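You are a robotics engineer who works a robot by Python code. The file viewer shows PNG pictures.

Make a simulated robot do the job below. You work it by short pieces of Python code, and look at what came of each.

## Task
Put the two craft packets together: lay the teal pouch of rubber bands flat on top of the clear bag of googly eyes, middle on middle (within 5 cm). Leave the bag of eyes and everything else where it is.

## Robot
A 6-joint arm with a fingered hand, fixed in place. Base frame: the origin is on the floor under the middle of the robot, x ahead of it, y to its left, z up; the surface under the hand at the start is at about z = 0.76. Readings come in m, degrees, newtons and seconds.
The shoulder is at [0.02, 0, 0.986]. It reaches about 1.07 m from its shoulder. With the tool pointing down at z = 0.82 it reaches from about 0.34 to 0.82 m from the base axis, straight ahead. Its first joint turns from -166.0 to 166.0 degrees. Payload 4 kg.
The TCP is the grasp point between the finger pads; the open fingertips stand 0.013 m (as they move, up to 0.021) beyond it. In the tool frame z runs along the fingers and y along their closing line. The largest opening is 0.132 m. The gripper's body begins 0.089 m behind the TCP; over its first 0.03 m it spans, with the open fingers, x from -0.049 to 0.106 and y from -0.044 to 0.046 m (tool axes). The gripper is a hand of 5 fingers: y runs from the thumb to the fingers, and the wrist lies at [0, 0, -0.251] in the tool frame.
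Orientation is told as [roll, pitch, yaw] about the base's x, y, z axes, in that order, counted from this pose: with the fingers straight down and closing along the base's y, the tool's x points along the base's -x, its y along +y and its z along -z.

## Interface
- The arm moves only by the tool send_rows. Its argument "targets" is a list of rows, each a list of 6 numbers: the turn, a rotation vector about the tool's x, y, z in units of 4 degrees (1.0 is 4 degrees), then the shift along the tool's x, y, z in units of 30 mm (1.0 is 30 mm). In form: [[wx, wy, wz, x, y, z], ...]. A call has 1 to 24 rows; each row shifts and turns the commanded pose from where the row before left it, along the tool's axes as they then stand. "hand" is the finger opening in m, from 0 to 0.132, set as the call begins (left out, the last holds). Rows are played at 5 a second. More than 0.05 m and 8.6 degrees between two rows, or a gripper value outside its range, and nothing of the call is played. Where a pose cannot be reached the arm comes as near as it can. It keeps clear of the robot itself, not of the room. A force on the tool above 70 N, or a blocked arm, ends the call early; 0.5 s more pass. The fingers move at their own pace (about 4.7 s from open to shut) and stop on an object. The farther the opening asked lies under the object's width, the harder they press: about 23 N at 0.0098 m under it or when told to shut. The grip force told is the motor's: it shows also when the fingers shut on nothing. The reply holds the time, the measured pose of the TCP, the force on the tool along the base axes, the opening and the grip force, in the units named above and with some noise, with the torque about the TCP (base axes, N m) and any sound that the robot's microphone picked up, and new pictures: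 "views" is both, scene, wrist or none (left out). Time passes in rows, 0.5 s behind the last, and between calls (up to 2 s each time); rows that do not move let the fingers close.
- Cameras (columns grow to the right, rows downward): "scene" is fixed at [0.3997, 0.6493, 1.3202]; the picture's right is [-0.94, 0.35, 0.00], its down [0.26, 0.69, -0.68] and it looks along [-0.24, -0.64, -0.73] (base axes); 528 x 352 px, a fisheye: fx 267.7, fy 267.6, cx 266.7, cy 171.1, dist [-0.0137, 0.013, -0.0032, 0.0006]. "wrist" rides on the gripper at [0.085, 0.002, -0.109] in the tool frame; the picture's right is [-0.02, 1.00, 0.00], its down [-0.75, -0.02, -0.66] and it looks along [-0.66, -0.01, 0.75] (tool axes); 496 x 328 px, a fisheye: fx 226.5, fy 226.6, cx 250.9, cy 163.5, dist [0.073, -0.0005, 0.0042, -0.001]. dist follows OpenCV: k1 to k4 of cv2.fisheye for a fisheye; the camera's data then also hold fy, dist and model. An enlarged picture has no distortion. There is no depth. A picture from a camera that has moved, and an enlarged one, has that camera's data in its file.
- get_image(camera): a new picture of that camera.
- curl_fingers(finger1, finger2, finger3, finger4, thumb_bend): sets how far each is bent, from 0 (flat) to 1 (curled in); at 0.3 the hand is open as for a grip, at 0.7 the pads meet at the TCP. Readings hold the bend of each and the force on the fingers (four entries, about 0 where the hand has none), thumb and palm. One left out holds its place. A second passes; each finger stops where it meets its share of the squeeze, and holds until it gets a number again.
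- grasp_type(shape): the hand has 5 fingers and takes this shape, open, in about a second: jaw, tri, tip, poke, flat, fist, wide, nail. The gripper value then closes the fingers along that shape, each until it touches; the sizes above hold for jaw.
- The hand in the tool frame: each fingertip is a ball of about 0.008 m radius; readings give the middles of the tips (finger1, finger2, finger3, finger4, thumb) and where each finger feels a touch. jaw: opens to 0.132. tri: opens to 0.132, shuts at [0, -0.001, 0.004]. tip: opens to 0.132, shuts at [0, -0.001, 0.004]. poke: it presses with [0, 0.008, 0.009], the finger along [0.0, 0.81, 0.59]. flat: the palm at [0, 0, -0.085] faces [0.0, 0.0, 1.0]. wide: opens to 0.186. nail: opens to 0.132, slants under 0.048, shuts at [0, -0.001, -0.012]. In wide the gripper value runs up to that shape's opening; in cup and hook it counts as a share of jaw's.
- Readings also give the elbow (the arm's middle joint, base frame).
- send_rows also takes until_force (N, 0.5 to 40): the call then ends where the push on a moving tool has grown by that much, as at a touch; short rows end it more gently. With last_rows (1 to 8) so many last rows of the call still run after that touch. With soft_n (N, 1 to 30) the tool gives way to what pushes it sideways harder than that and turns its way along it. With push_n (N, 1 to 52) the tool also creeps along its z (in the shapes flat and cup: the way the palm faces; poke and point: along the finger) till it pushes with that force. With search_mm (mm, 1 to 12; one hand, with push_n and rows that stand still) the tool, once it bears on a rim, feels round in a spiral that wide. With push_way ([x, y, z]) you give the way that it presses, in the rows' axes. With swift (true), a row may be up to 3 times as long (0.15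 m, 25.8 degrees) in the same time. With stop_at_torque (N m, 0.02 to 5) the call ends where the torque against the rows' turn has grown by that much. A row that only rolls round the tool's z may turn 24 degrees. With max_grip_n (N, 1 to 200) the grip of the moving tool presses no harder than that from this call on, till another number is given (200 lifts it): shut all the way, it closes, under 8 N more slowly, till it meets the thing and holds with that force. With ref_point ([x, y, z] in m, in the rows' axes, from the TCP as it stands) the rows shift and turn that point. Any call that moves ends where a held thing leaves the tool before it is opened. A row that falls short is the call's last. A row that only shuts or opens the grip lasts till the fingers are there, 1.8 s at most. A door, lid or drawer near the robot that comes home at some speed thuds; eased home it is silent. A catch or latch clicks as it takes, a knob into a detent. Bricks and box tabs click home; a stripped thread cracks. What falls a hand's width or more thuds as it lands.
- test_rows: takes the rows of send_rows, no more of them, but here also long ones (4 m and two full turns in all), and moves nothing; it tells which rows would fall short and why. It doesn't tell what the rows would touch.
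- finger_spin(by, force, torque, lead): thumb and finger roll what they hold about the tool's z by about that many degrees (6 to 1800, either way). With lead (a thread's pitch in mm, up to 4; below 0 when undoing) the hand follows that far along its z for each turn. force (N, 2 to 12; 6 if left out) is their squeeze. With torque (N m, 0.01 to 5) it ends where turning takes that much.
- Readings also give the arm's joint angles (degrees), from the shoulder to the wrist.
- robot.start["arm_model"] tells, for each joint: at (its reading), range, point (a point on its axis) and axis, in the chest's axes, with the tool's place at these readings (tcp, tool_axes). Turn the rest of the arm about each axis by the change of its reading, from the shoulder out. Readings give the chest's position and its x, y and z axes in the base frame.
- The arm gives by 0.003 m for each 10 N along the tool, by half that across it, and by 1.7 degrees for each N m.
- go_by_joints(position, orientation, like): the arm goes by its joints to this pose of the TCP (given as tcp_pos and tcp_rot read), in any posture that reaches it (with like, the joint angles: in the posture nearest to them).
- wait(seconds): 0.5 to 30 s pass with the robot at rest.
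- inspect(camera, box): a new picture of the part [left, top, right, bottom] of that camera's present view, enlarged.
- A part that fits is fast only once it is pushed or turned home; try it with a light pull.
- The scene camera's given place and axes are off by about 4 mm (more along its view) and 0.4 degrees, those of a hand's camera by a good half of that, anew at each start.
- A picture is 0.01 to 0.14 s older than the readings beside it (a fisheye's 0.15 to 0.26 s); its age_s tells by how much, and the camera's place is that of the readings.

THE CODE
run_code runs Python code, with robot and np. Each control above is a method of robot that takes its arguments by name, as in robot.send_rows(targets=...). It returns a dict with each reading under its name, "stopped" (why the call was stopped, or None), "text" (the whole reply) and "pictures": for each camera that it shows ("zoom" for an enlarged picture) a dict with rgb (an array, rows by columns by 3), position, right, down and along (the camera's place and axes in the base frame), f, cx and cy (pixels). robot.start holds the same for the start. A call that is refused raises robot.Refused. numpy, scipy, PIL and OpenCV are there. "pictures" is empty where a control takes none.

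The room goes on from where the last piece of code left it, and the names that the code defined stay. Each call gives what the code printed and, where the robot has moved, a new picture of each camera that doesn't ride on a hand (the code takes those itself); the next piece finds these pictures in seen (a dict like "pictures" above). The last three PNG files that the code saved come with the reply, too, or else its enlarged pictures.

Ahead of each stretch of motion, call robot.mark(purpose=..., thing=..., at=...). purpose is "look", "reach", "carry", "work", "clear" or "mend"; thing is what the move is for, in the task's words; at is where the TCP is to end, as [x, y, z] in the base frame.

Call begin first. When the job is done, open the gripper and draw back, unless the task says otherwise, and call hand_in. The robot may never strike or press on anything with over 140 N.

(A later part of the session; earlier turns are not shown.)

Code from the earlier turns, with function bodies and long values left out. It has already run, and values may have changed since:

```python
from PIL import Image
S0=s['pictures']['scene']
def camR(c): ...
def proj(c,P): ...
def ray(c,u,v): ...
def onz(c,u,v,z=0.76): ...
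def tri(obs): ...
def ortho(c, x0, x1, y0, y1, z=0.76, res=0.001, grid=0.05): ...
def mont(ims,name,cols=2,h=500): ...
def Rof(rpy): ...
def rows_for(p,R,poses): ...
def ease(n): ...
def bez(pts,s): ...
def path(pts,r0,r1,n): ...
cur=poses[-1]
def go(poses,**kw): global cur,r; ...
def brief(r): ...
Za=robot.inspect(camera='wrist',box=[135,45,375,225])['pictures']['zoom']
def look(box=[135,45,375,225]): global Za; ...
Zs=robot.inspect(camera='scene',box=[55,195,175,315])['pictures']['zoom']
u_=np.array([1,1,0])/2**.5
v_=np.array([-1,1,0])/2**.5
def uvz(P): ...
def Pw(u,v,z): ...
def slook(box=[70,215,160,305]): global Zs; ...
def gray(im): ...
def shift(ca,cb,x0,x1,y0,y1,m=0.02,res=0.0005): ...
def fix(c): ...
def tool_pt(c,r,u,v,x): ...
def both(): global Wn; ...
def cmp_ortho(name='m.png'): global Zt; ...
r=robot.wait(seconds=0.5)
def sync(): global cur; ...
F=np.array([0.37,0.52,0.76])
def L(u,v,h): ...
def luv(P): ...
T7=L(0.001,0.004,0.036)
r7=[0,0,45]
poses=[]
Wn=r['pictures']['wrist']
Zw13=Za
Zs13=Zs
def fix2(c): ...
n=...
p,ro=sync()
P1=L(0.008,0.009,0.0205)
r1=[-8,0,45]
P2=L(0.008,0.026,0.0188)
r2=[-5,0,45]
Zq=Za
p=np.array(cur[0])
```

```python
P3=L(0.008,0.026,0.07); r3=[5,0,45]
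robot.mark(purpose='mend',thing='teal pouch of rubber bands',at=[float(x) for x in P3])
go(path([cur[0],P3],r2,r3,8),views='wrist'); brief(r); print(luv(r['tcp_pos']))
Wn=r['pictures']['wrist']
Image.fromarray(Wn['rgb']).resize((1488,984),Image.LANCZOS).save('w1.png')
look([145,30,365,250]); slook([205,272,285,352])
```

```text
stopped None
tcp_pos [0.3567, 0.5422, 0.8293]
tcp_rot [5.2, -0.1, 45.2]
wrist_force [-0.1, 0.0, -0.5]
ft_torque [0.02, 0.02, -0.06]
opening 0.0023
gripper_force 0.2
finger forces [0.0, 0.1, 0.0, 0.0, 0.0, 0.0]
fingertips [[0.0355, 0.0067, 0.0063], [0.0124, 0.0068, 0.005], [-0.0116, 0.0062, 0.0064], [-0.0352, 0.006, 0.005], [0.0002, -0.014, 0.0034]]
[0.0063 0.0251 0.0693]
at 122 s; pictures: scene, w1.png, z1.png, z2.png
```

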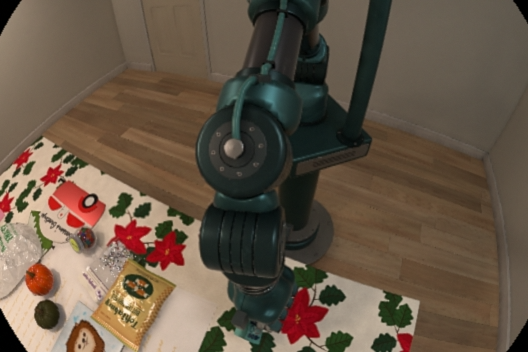

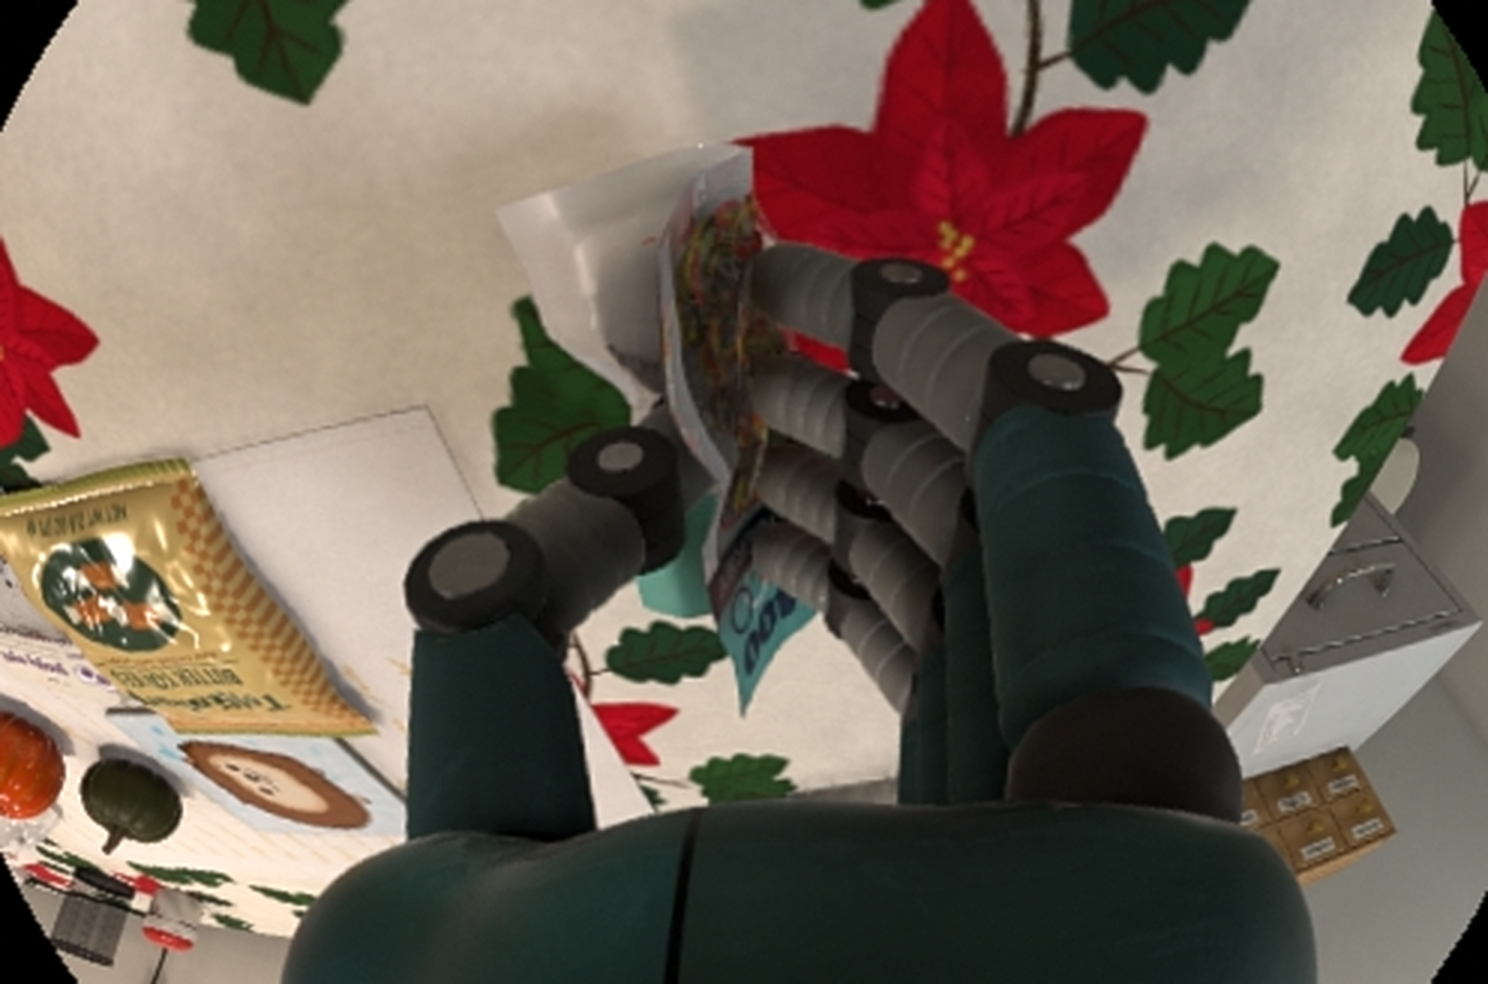

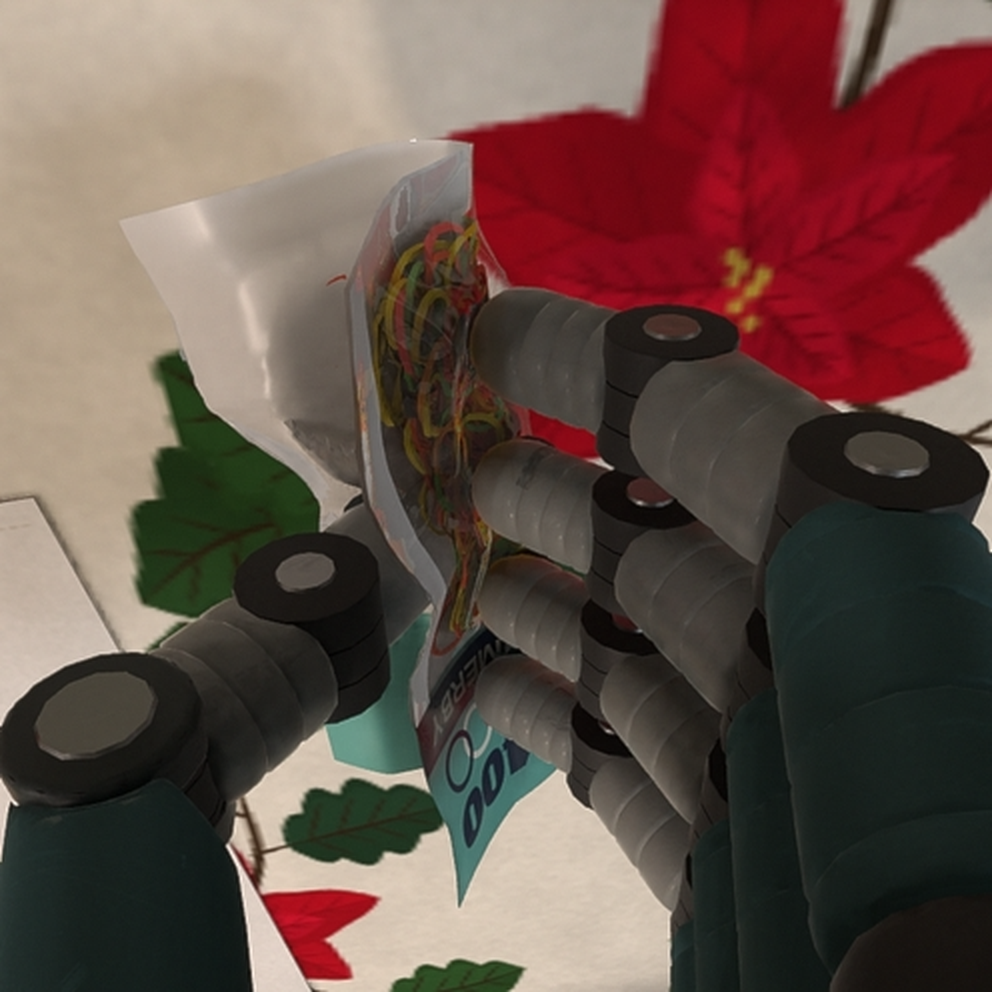

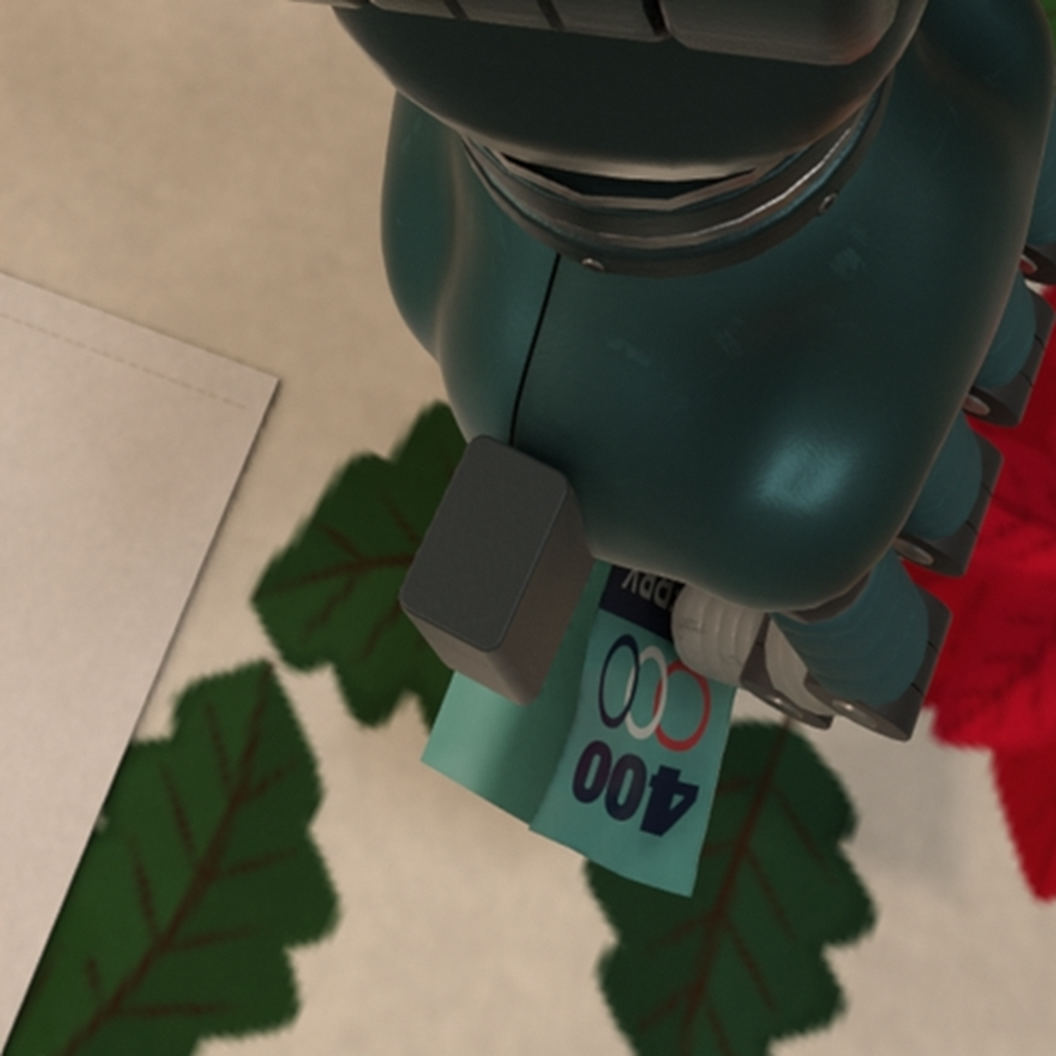

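```python
P4=L(0.008,0.026,0.024); r4=[0,0,45]
robot.mark(purpose='mend',thing='teal pouch of rubber bands',at=[float(x) for x in P4])
go(path([cur[0],P4],r3,r4,6)); brief(r)
P5=L(0.008,0.016,0.028)
go(path([P4,P5],r4,r4,12),hand=0.07,views='wrist'); brief(r)
Wn=r['pictures']['wrist']
Image.fromarray(Wn['rgb']).resize((1488,984),Image.LANCZOS).save('w1.png')
look([145,30,365,250]); slook([205,272,285,352])
```

```text
stopped None
tcp_pos [0.3585, 0.5437, 0.7838]
tcp_rot [0.5, -0.2, 44.9]
wrist_force [0.0, 0.4, 0.0]
ft_torque [0.01, 0.01, -0.03]
opening 0.0023
gripper_force 0.4
finger forces [0.0, 0.0, 0.0, 0.0, 0.0, 0.0]
fingertips [[0.0351, 0.0072, 0.005], [0.0124, 0.0068, 0.005], [-0.0116, 0.0062, 0.0064], [-0.0352, 0.006, 0.005], [0.0002, -0.014, 0.0034]]
stopped None
tcp_pos [0.3656, 0.5364, 0.7864]
tcp_rot [0.5, -0.3, 44.9]
wrist_force [-0.2, 0.6, -0.6]
ft_torque [0.02, -0.01, 0.0]
opening 0.0694
gripper_force 0.0
finger forces [0.0, 0.1, 0.0, 0.0, 0.1, 0.0]
fingertips [[0.0347, 0.0427, 0.0056], [0.012, 0.043, 0.0049], [-0.0121, 0.0431, 0.0048], [-0.0349, 0.0427, 0.0054], [0.0001, -0.0451, 0.0028]]
at 130 s; pictures: scene, w1.png, z1.png, z2.png
```

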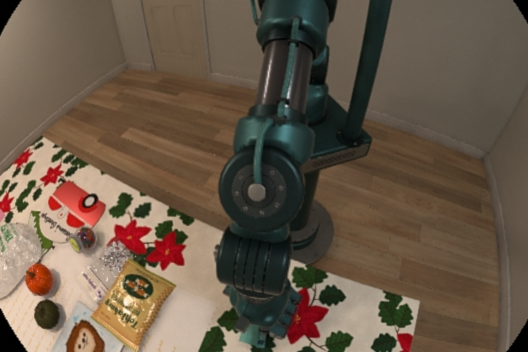

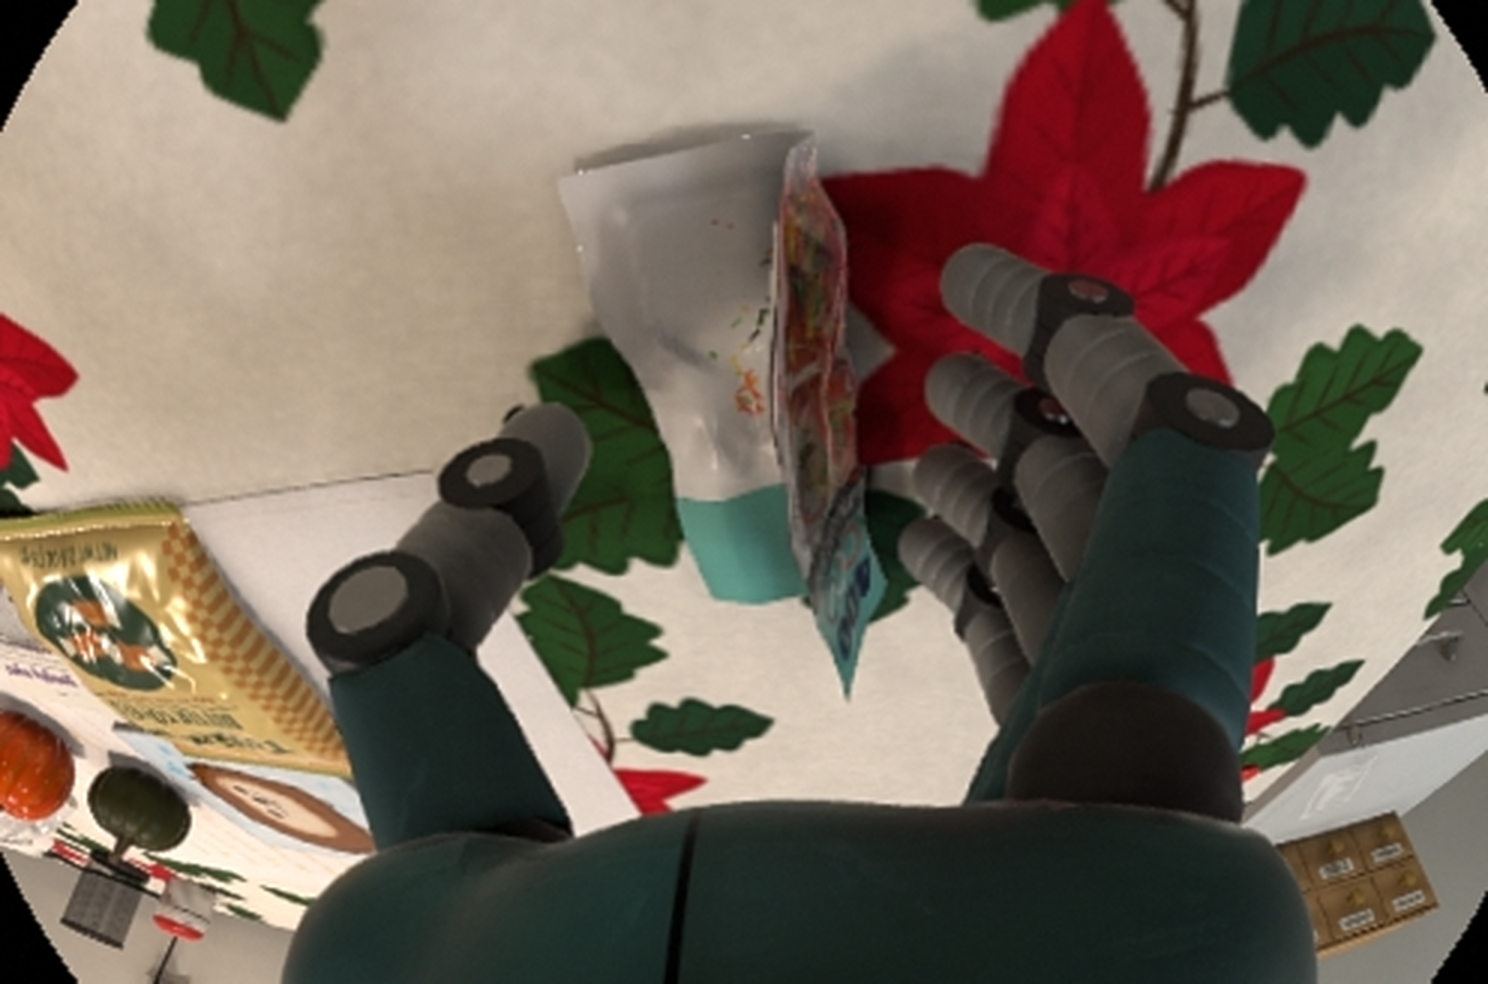

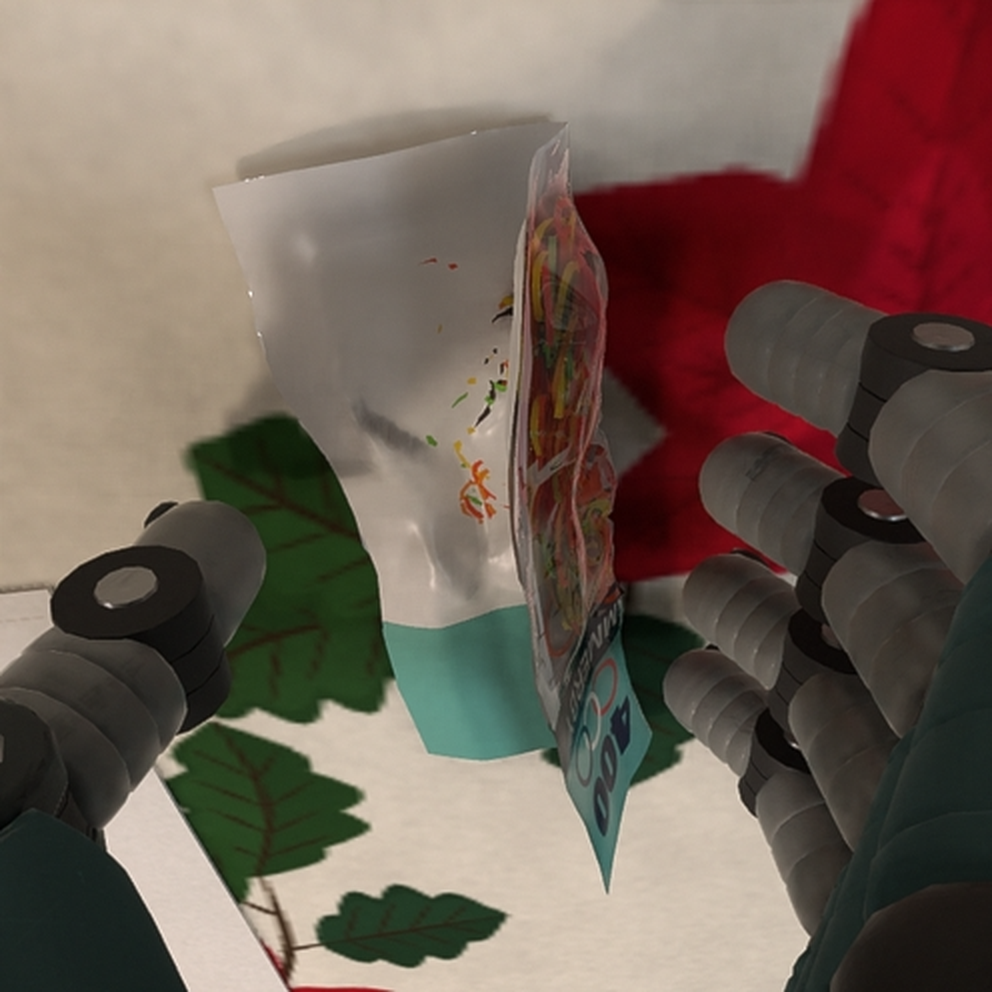

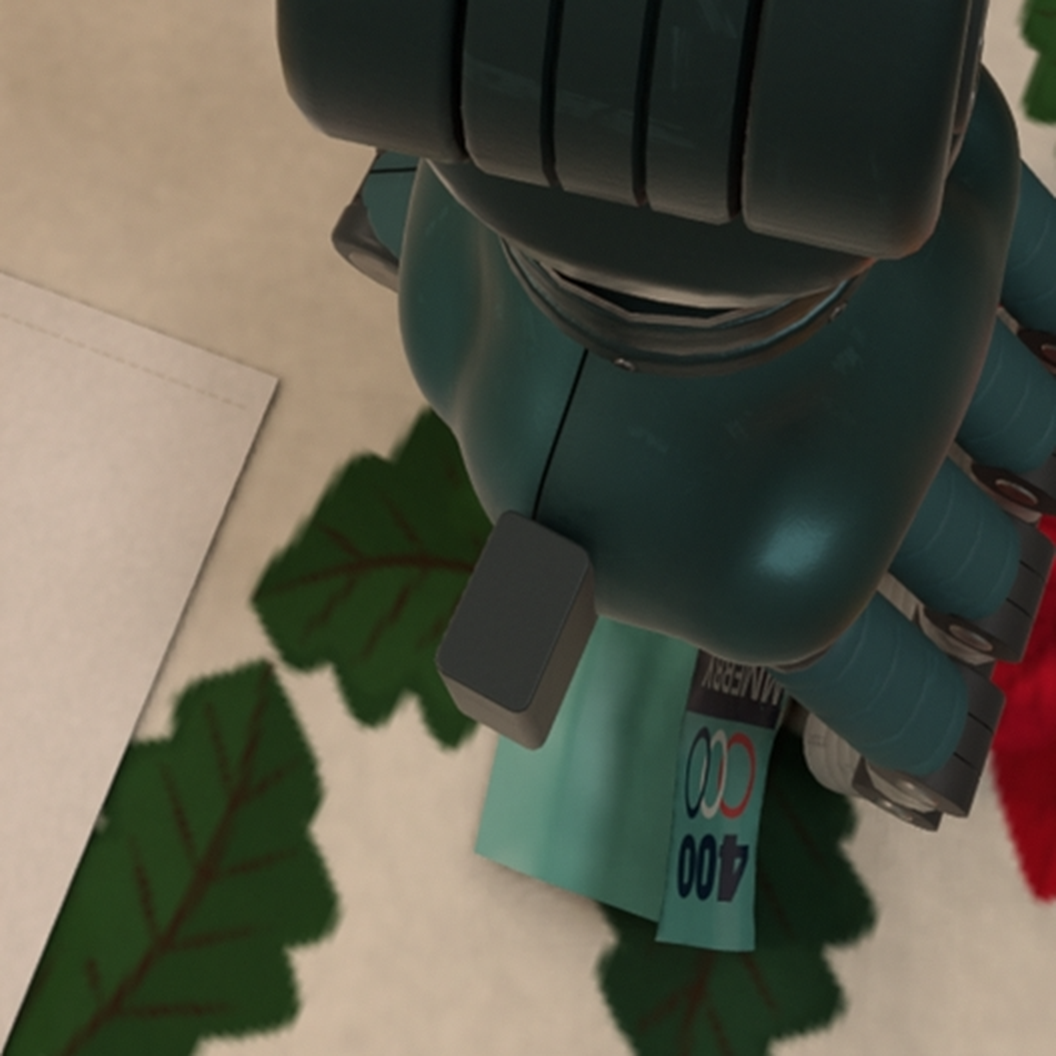

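```python
look([145,30,365,250]); slook([205,272,285,352])
Zw14=Za; Zs14=Zs
for n,(a,b) in {'hdr corner':((608,893),(656,941)),'ridge':((652,733),(754,950)),'low corner':((428,752),(476,853))}.items():
    P,e=tri([(Zw14,a[0]/2,a[1]/2),(fix2(Zs14),b[0]/2,b[1]/2)]); print(n,luv(P),e)
for n,a,z in [('low corner',(213,188),0.775),('fold',(567,122),0.768),('fold1',(605,290),0.768),('low mid',(345,500),0.765),('fold mid',(615,520),0.765),('fold stripe',(623,600),0.766),('up mid',(515,520),0.797)]:
    print(n,luv(onz(Zw14,a[0]/2,a[1]/2,z)))
p,ro=sync()
for rr in ([55,0,50],[65,0,50],[70,0,50],[65,0,35],[70,0,30]):
    t=robot.test_rows(targets=rows_for(p,cur[1],path([p,L(0.008,0.05,0.06)],ro,rr,16))); print(rr,t['text'][:260])
```

```text
hdr corner [0.0841 0.0409 0.0394] [0.0007, 0.0007]
ridge [0.0757 0.0549 0.0034] [0.0006, 0.0006]
low corner [0.0836 0.0024 0.0012] [0.0009, 0.0009]
low corner [-0.047  -0.0185  0.015 ]
fold [-0.0521  0.0277  0.008 ]
fold1 [-0.0298  0.0344  0.008 ]
low mid [ 0.0082 -0.0091  0.005 ]
fold mid [0.0139 0.0401 0.005 ]
fold stripe [0.0326 0.0432 0.006 ]
up mid [-0.0092  0.02    0.037 ]
[55, 0, 50] every row is in reach
fingertips at the last pose, as now bent (base frame): [[0.294, 0.553, 0.853], [0.31, 0.57, 0.853], [0.325, 0.589, 0.853], [0.34, 0.606, 0.853], [0.357, 0.546, 0.782]]
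[65, 0, 50] every row is in reach
fingertips at the last pose, as now bent (base frame): [[0.299, 0.549, 0.858], [0.314, 0.566, 0.858], [0.33, 0.585, 0.858], [0.344, 0.602, 0.858], [0.352, 0.55, 0.779]]
[70, 0, 50] every row is in reach
fingertips at the last pose, as now bent (base frame): [[0.301, 0.547, 0.86], [0.317, 0.564, 0.86], [0.332, 0.583, 0.86], [0.347, 0.6, 0.86], [0.349, 0.552, 0.778]]
[65, 0, 35] every row is in reach
fingertips at the last pose, as now bent (base frame): [[0.297, 0.56, 0.857], [0.316, 0.573, 0.858], [0.336, 0.586, 0.858], [0.355, 0.6, 0.858], [0.349, 0.547, 0.779]]
[70, 0, 30] every row is in reach
fingertips at the last pose, as now bent (base frame): [[0.299, 0.561, 0.86], [0.319, 0.572, 0.86], [0.34, 0.584, 0.86], [0.36, 0.596, 0.86], [0.346, 0.55, 0.778]]
at 135 s; pictures: scene, z1.png, z2.png
```

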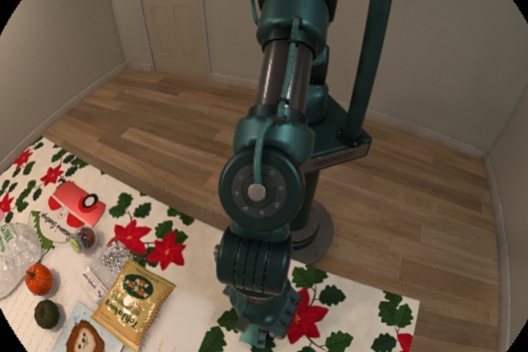

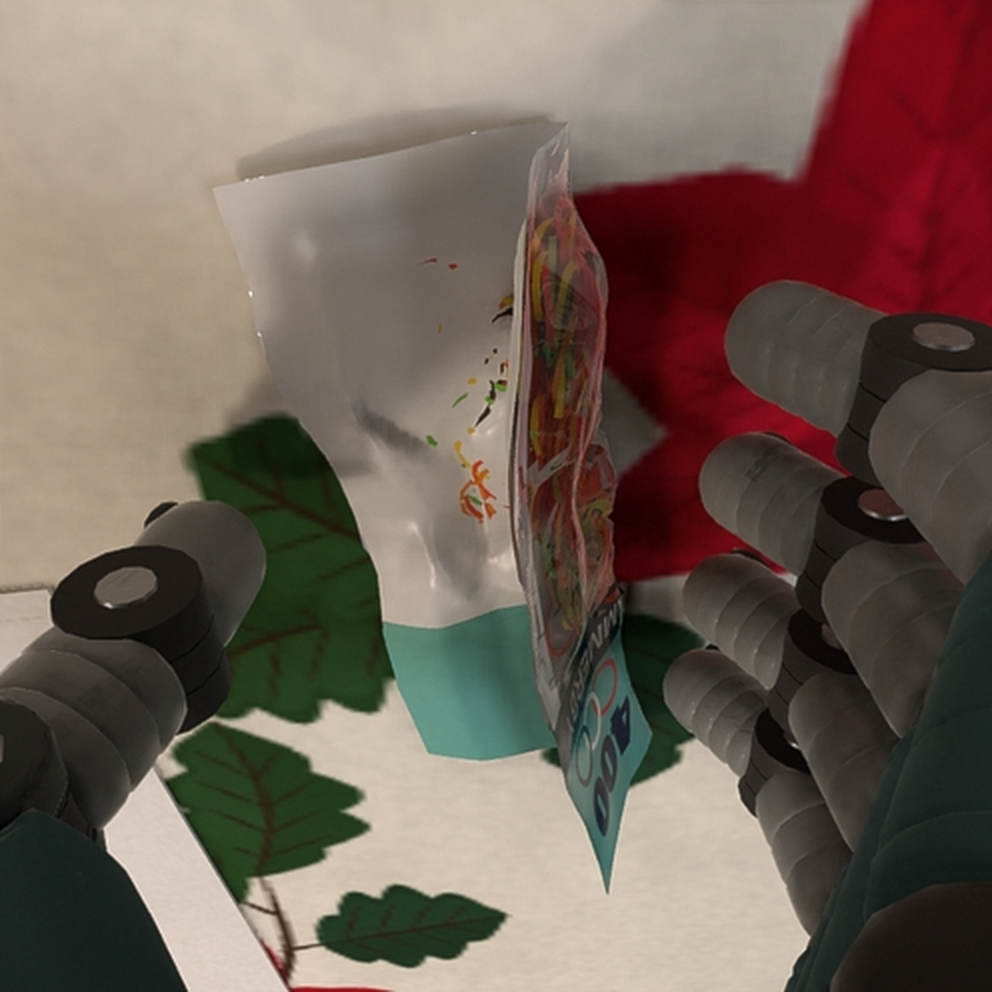

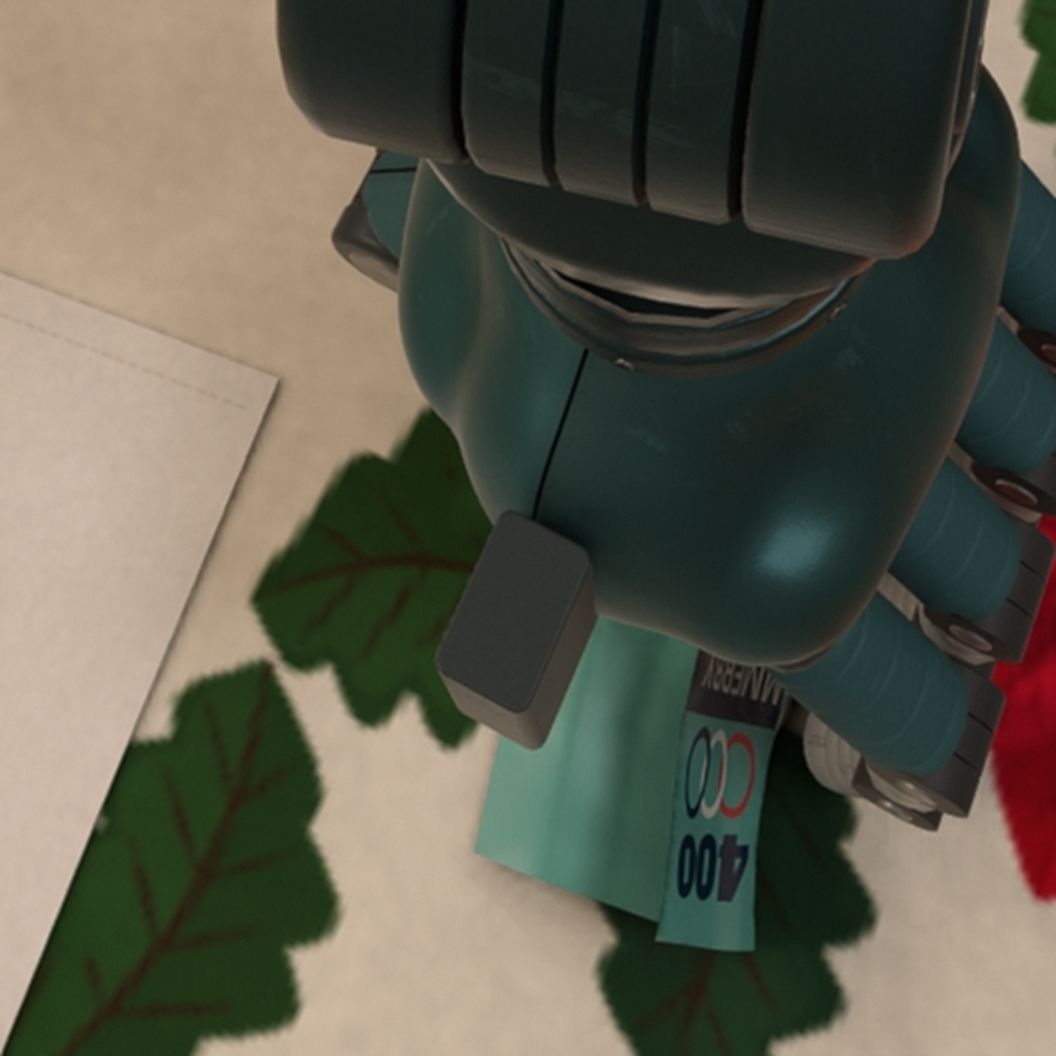

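```python
O=L(0.010,0.040,0); ya=57
a_=np.array([np.cos(np.radians(ya)),np.sin(np.radians(ya)),0]); b_=np.array([-a_[1],a_[0],0])
def M(a,b,h): return O+a*a_+b*b_+np.array([0,0,h])
def mab(P): P=np.array(P)-O; return np.round([P@a_,P@b_,P[2]],4)
rq=[-4,0,ya]
robot.mark(purpose='mend',thing='teal pouch of rubber bands',at=[float(x) for x in M(0,0,0.0178)])
go(path([p,M(0,-0.012,0.032),M(0,-0.004,0.031),M(0,0.0,0.0235)],ro,rq,12),hand=0.013); brief(r); print(mab(r['tcp_pos']))
look([145,30,365,250]); Zq=Za
go(path([cur[0],M(0,0.0,0.0178)],rq,rq,3)); brief(r); print(mab(r['tcp_pos']))
go([cur]*2,hand=0.002); brief(r)
look([145,30,365,250]); mont([Zq,Za],'z1.png',h=850); slook([205,272,285,352])
```

```text
stopped None
tcp_pos [0.3484, 0.5543, 0.7845]
tcp_rot [-3.9, 0.5, 57.1]
wrist_force [0.5, 0.5, 1.0]
ft_torque [-0.05, -0.02, 0.0]
opening 0.0141
gripper_force 0.0
finger forces [0.1, 0.1, 0.0, 0.0, 0.0, 0.0]
fingertips [[0.0347, 0.0138, 0.0042], [0.0121, 0.015, 0.0052], [-0.0115, 0.0144, 0.0054], [-0.0353, 0.0133, 0.0056], [0.0001, -0.0174, 0.0025]]
[-0.0011 -0.0003  0.0245]
stopped None
tcp_pos [0.3475, 0.5557, 0.7793]
tcp_rot [-3.9, 0.5, 57.1]
wrist_force [0.2, -0.6, 2.3]
ft_torque [-0.05, -0.06, 0.01]
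opening 0.014
gripper_force 0.1
finger forces [0.0, 0.1, 0.0, 0.0, 0.0, 0.0]
fingertips [[0.0347, 0.0138, 0.0042], [0.0121, 0.015, 0.0052], [-0.0115, 0.0144, 0.0054], [-0.0353, 0.0133, 0.0056], [0.0001, -0.0159, 0.0028]]
[-0.0004  0.0013  0.0193]
stopped None
tcp_pos [0.3474, 0.5556, 0.7794]
tcp_rot [-3.9, 0.5, 57.1]
wrist_force [-0.1, -0.6, 2.0]
ft_torque [0.03, 0.01, -0.01]
opening 0.0001
gripper_force 7.9
finger forces [0.0, 0.0, 0.0, 0.1, 0.0, 0.1]
fingertips [[0.0351, 0.0021, 0.0037], [0.012, 0.005, 0.007], [-0.0117, 0.0066, 0.0059], [-0.0349, -0.0015, 0.0045], [-0.0002, -0.0109, 0.0043]]
at 143 s; pictures: scene, z1.png, z2.png
```

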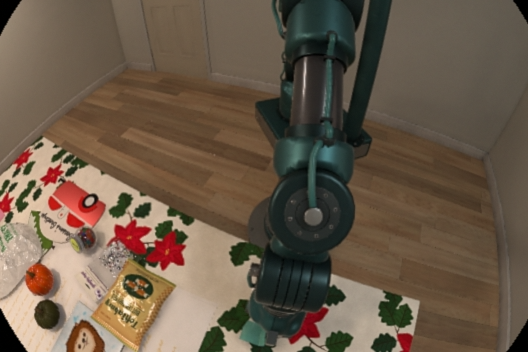

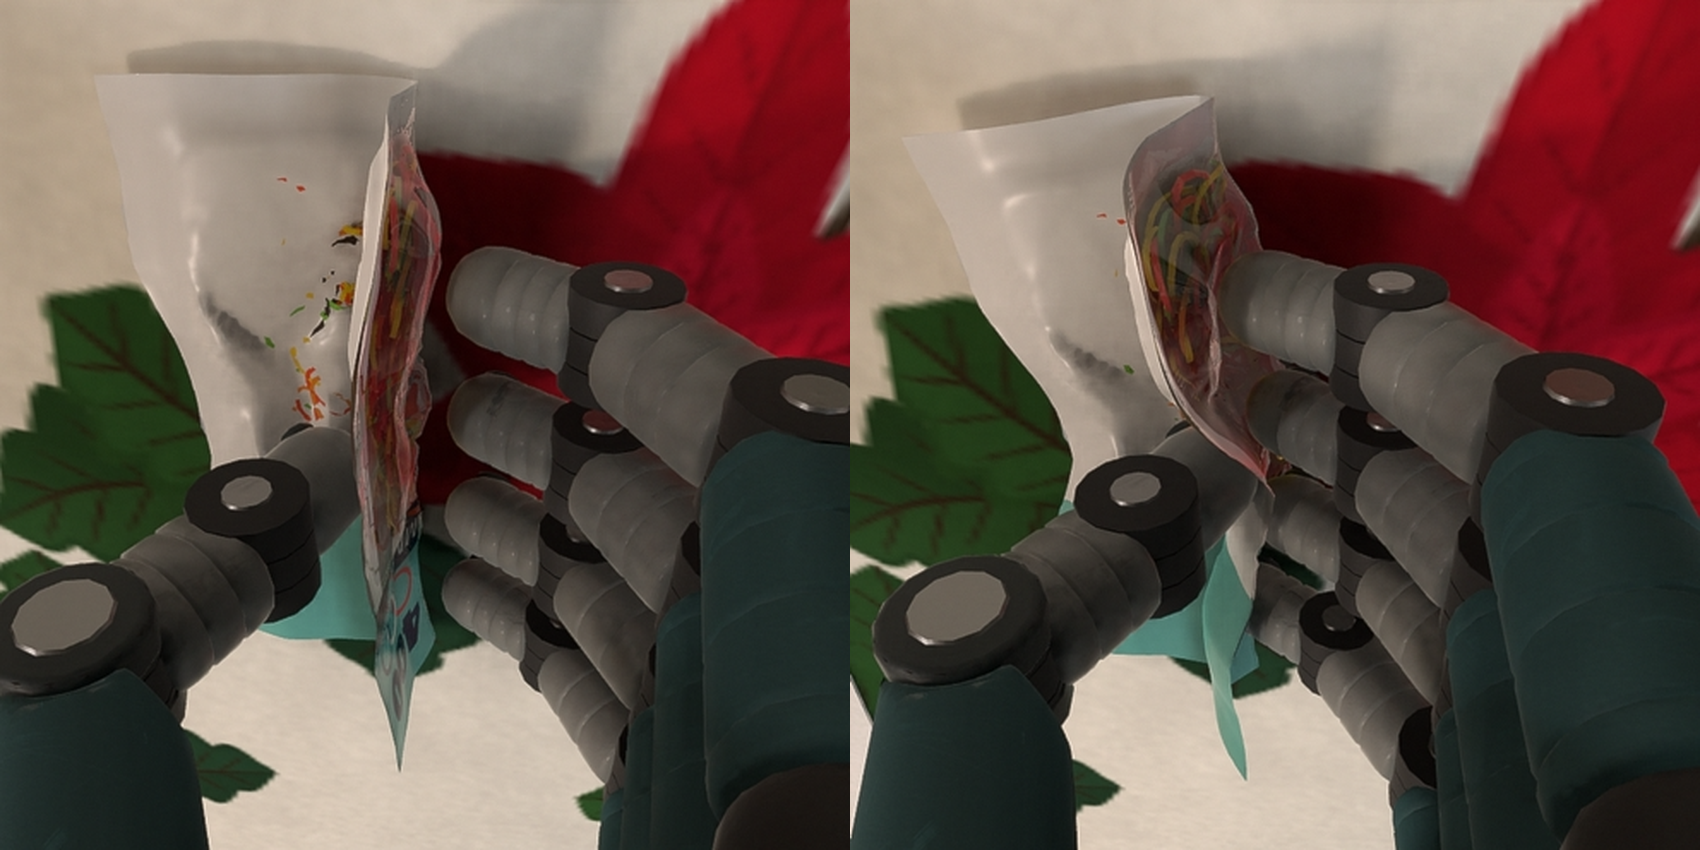

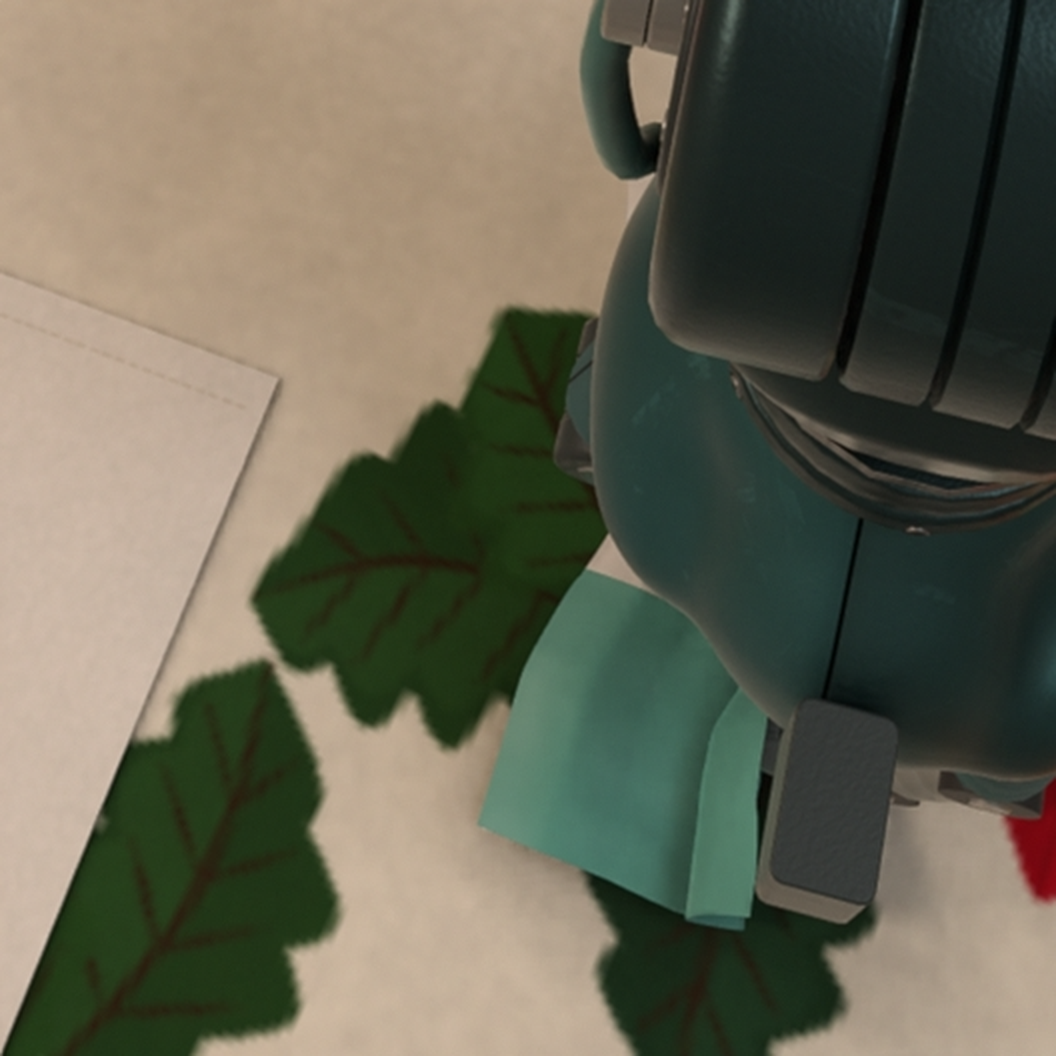

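```python
robot.mark(purpose='mend',thing='teal pouch of rubber bands',at=[float(x) for x in M(0,0.02,0.072)])
r=robot.curl_fingers(finger1=0.68,finger2=0.74,finger3=0.74,finger4=0.68); brief(r); print(r['bend'])
p,ro=sync(); rv=[65,0,50]
go(path([p,M(0,0.0,0.07),M(0,0.02,0.072)],ro,rv,14),views='wrist'); print(r['text']); print(mab(r['tcp_pos']))
Wn=r['pictures']['wrist']
Image.fromarray(Wn['rgb']).resize((1488,984),Image.LANCZOS).save('w1.png')
look([145,30,365,250]); slook([215,272,295,352])
```

```text
stopped None
tcp_pos [0.3474, 0.5557, 0.7794]
tcp_rot [-3.9, 0.5, 57.1]
wrist_force [1.0, 0.0, 1.5]
ft_torque [-0.02, 0.02, 0.0]
opening 0.0227
gripper_force 0.1
finger forces [0.0, 0.0, 0.1, 0.1, 0.0, 0.1]
fingertips [[0.0347, 0.0103, 0.0047], [0.0115, 0.0106, 0.0076], [-0.0127, 0.0097, 0.0066], [-0.035, 0.0054, 0.0052], [-0.0003, -0.0039, 0.0007]]
[0.69, 0.67, 0.68, 0.71, 0.71]
time_s: 148.2
tcp_pos: [0.3331, 0.5656, 0.8304]
tcp_rot: [64.9, -0.2, 50.2]
wrist_force: [0.3, -0.8, -0.3]
ft_torque: [0.04, 0.01, 0.04]
opening: 0.0219
gripper_force: 0.0
shape: fingers
bend: [0.68, 0.67, 0.67, 0.68, 0.73]
finger forces: [0.0, 0.1, 0.0, 0.0, 0.1, 0.0]
fingertips: [[0.0351, 0.0114, 0.005], [0.0115, 0.0106, 0.0076], [-0.0116, 0.0122, 0.008], [-0.0355, 0.0111, 0.0056], [-0.0001, -0.0019, 0.0006]]
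joint angles: [-33.4, 64.9, 0.0, 77.4, -78.5, 27.8, -59.1]
elbow: [0.3796, 0.2343, 1.1434]
joints allow a turn about the tool's z of: [230.0, -110.0]
chest position: [0.0005, -0.0005, 0.9865]
chest axes: [[1.0, 0.0, -0.0001], [0.0, 1.0, 0.0], [0.0001, 0.0, 1.0]]
[0.     0.0187 0.0704]
at 150 s; pictures: scene, w1.png, z1.png, z2.png
```

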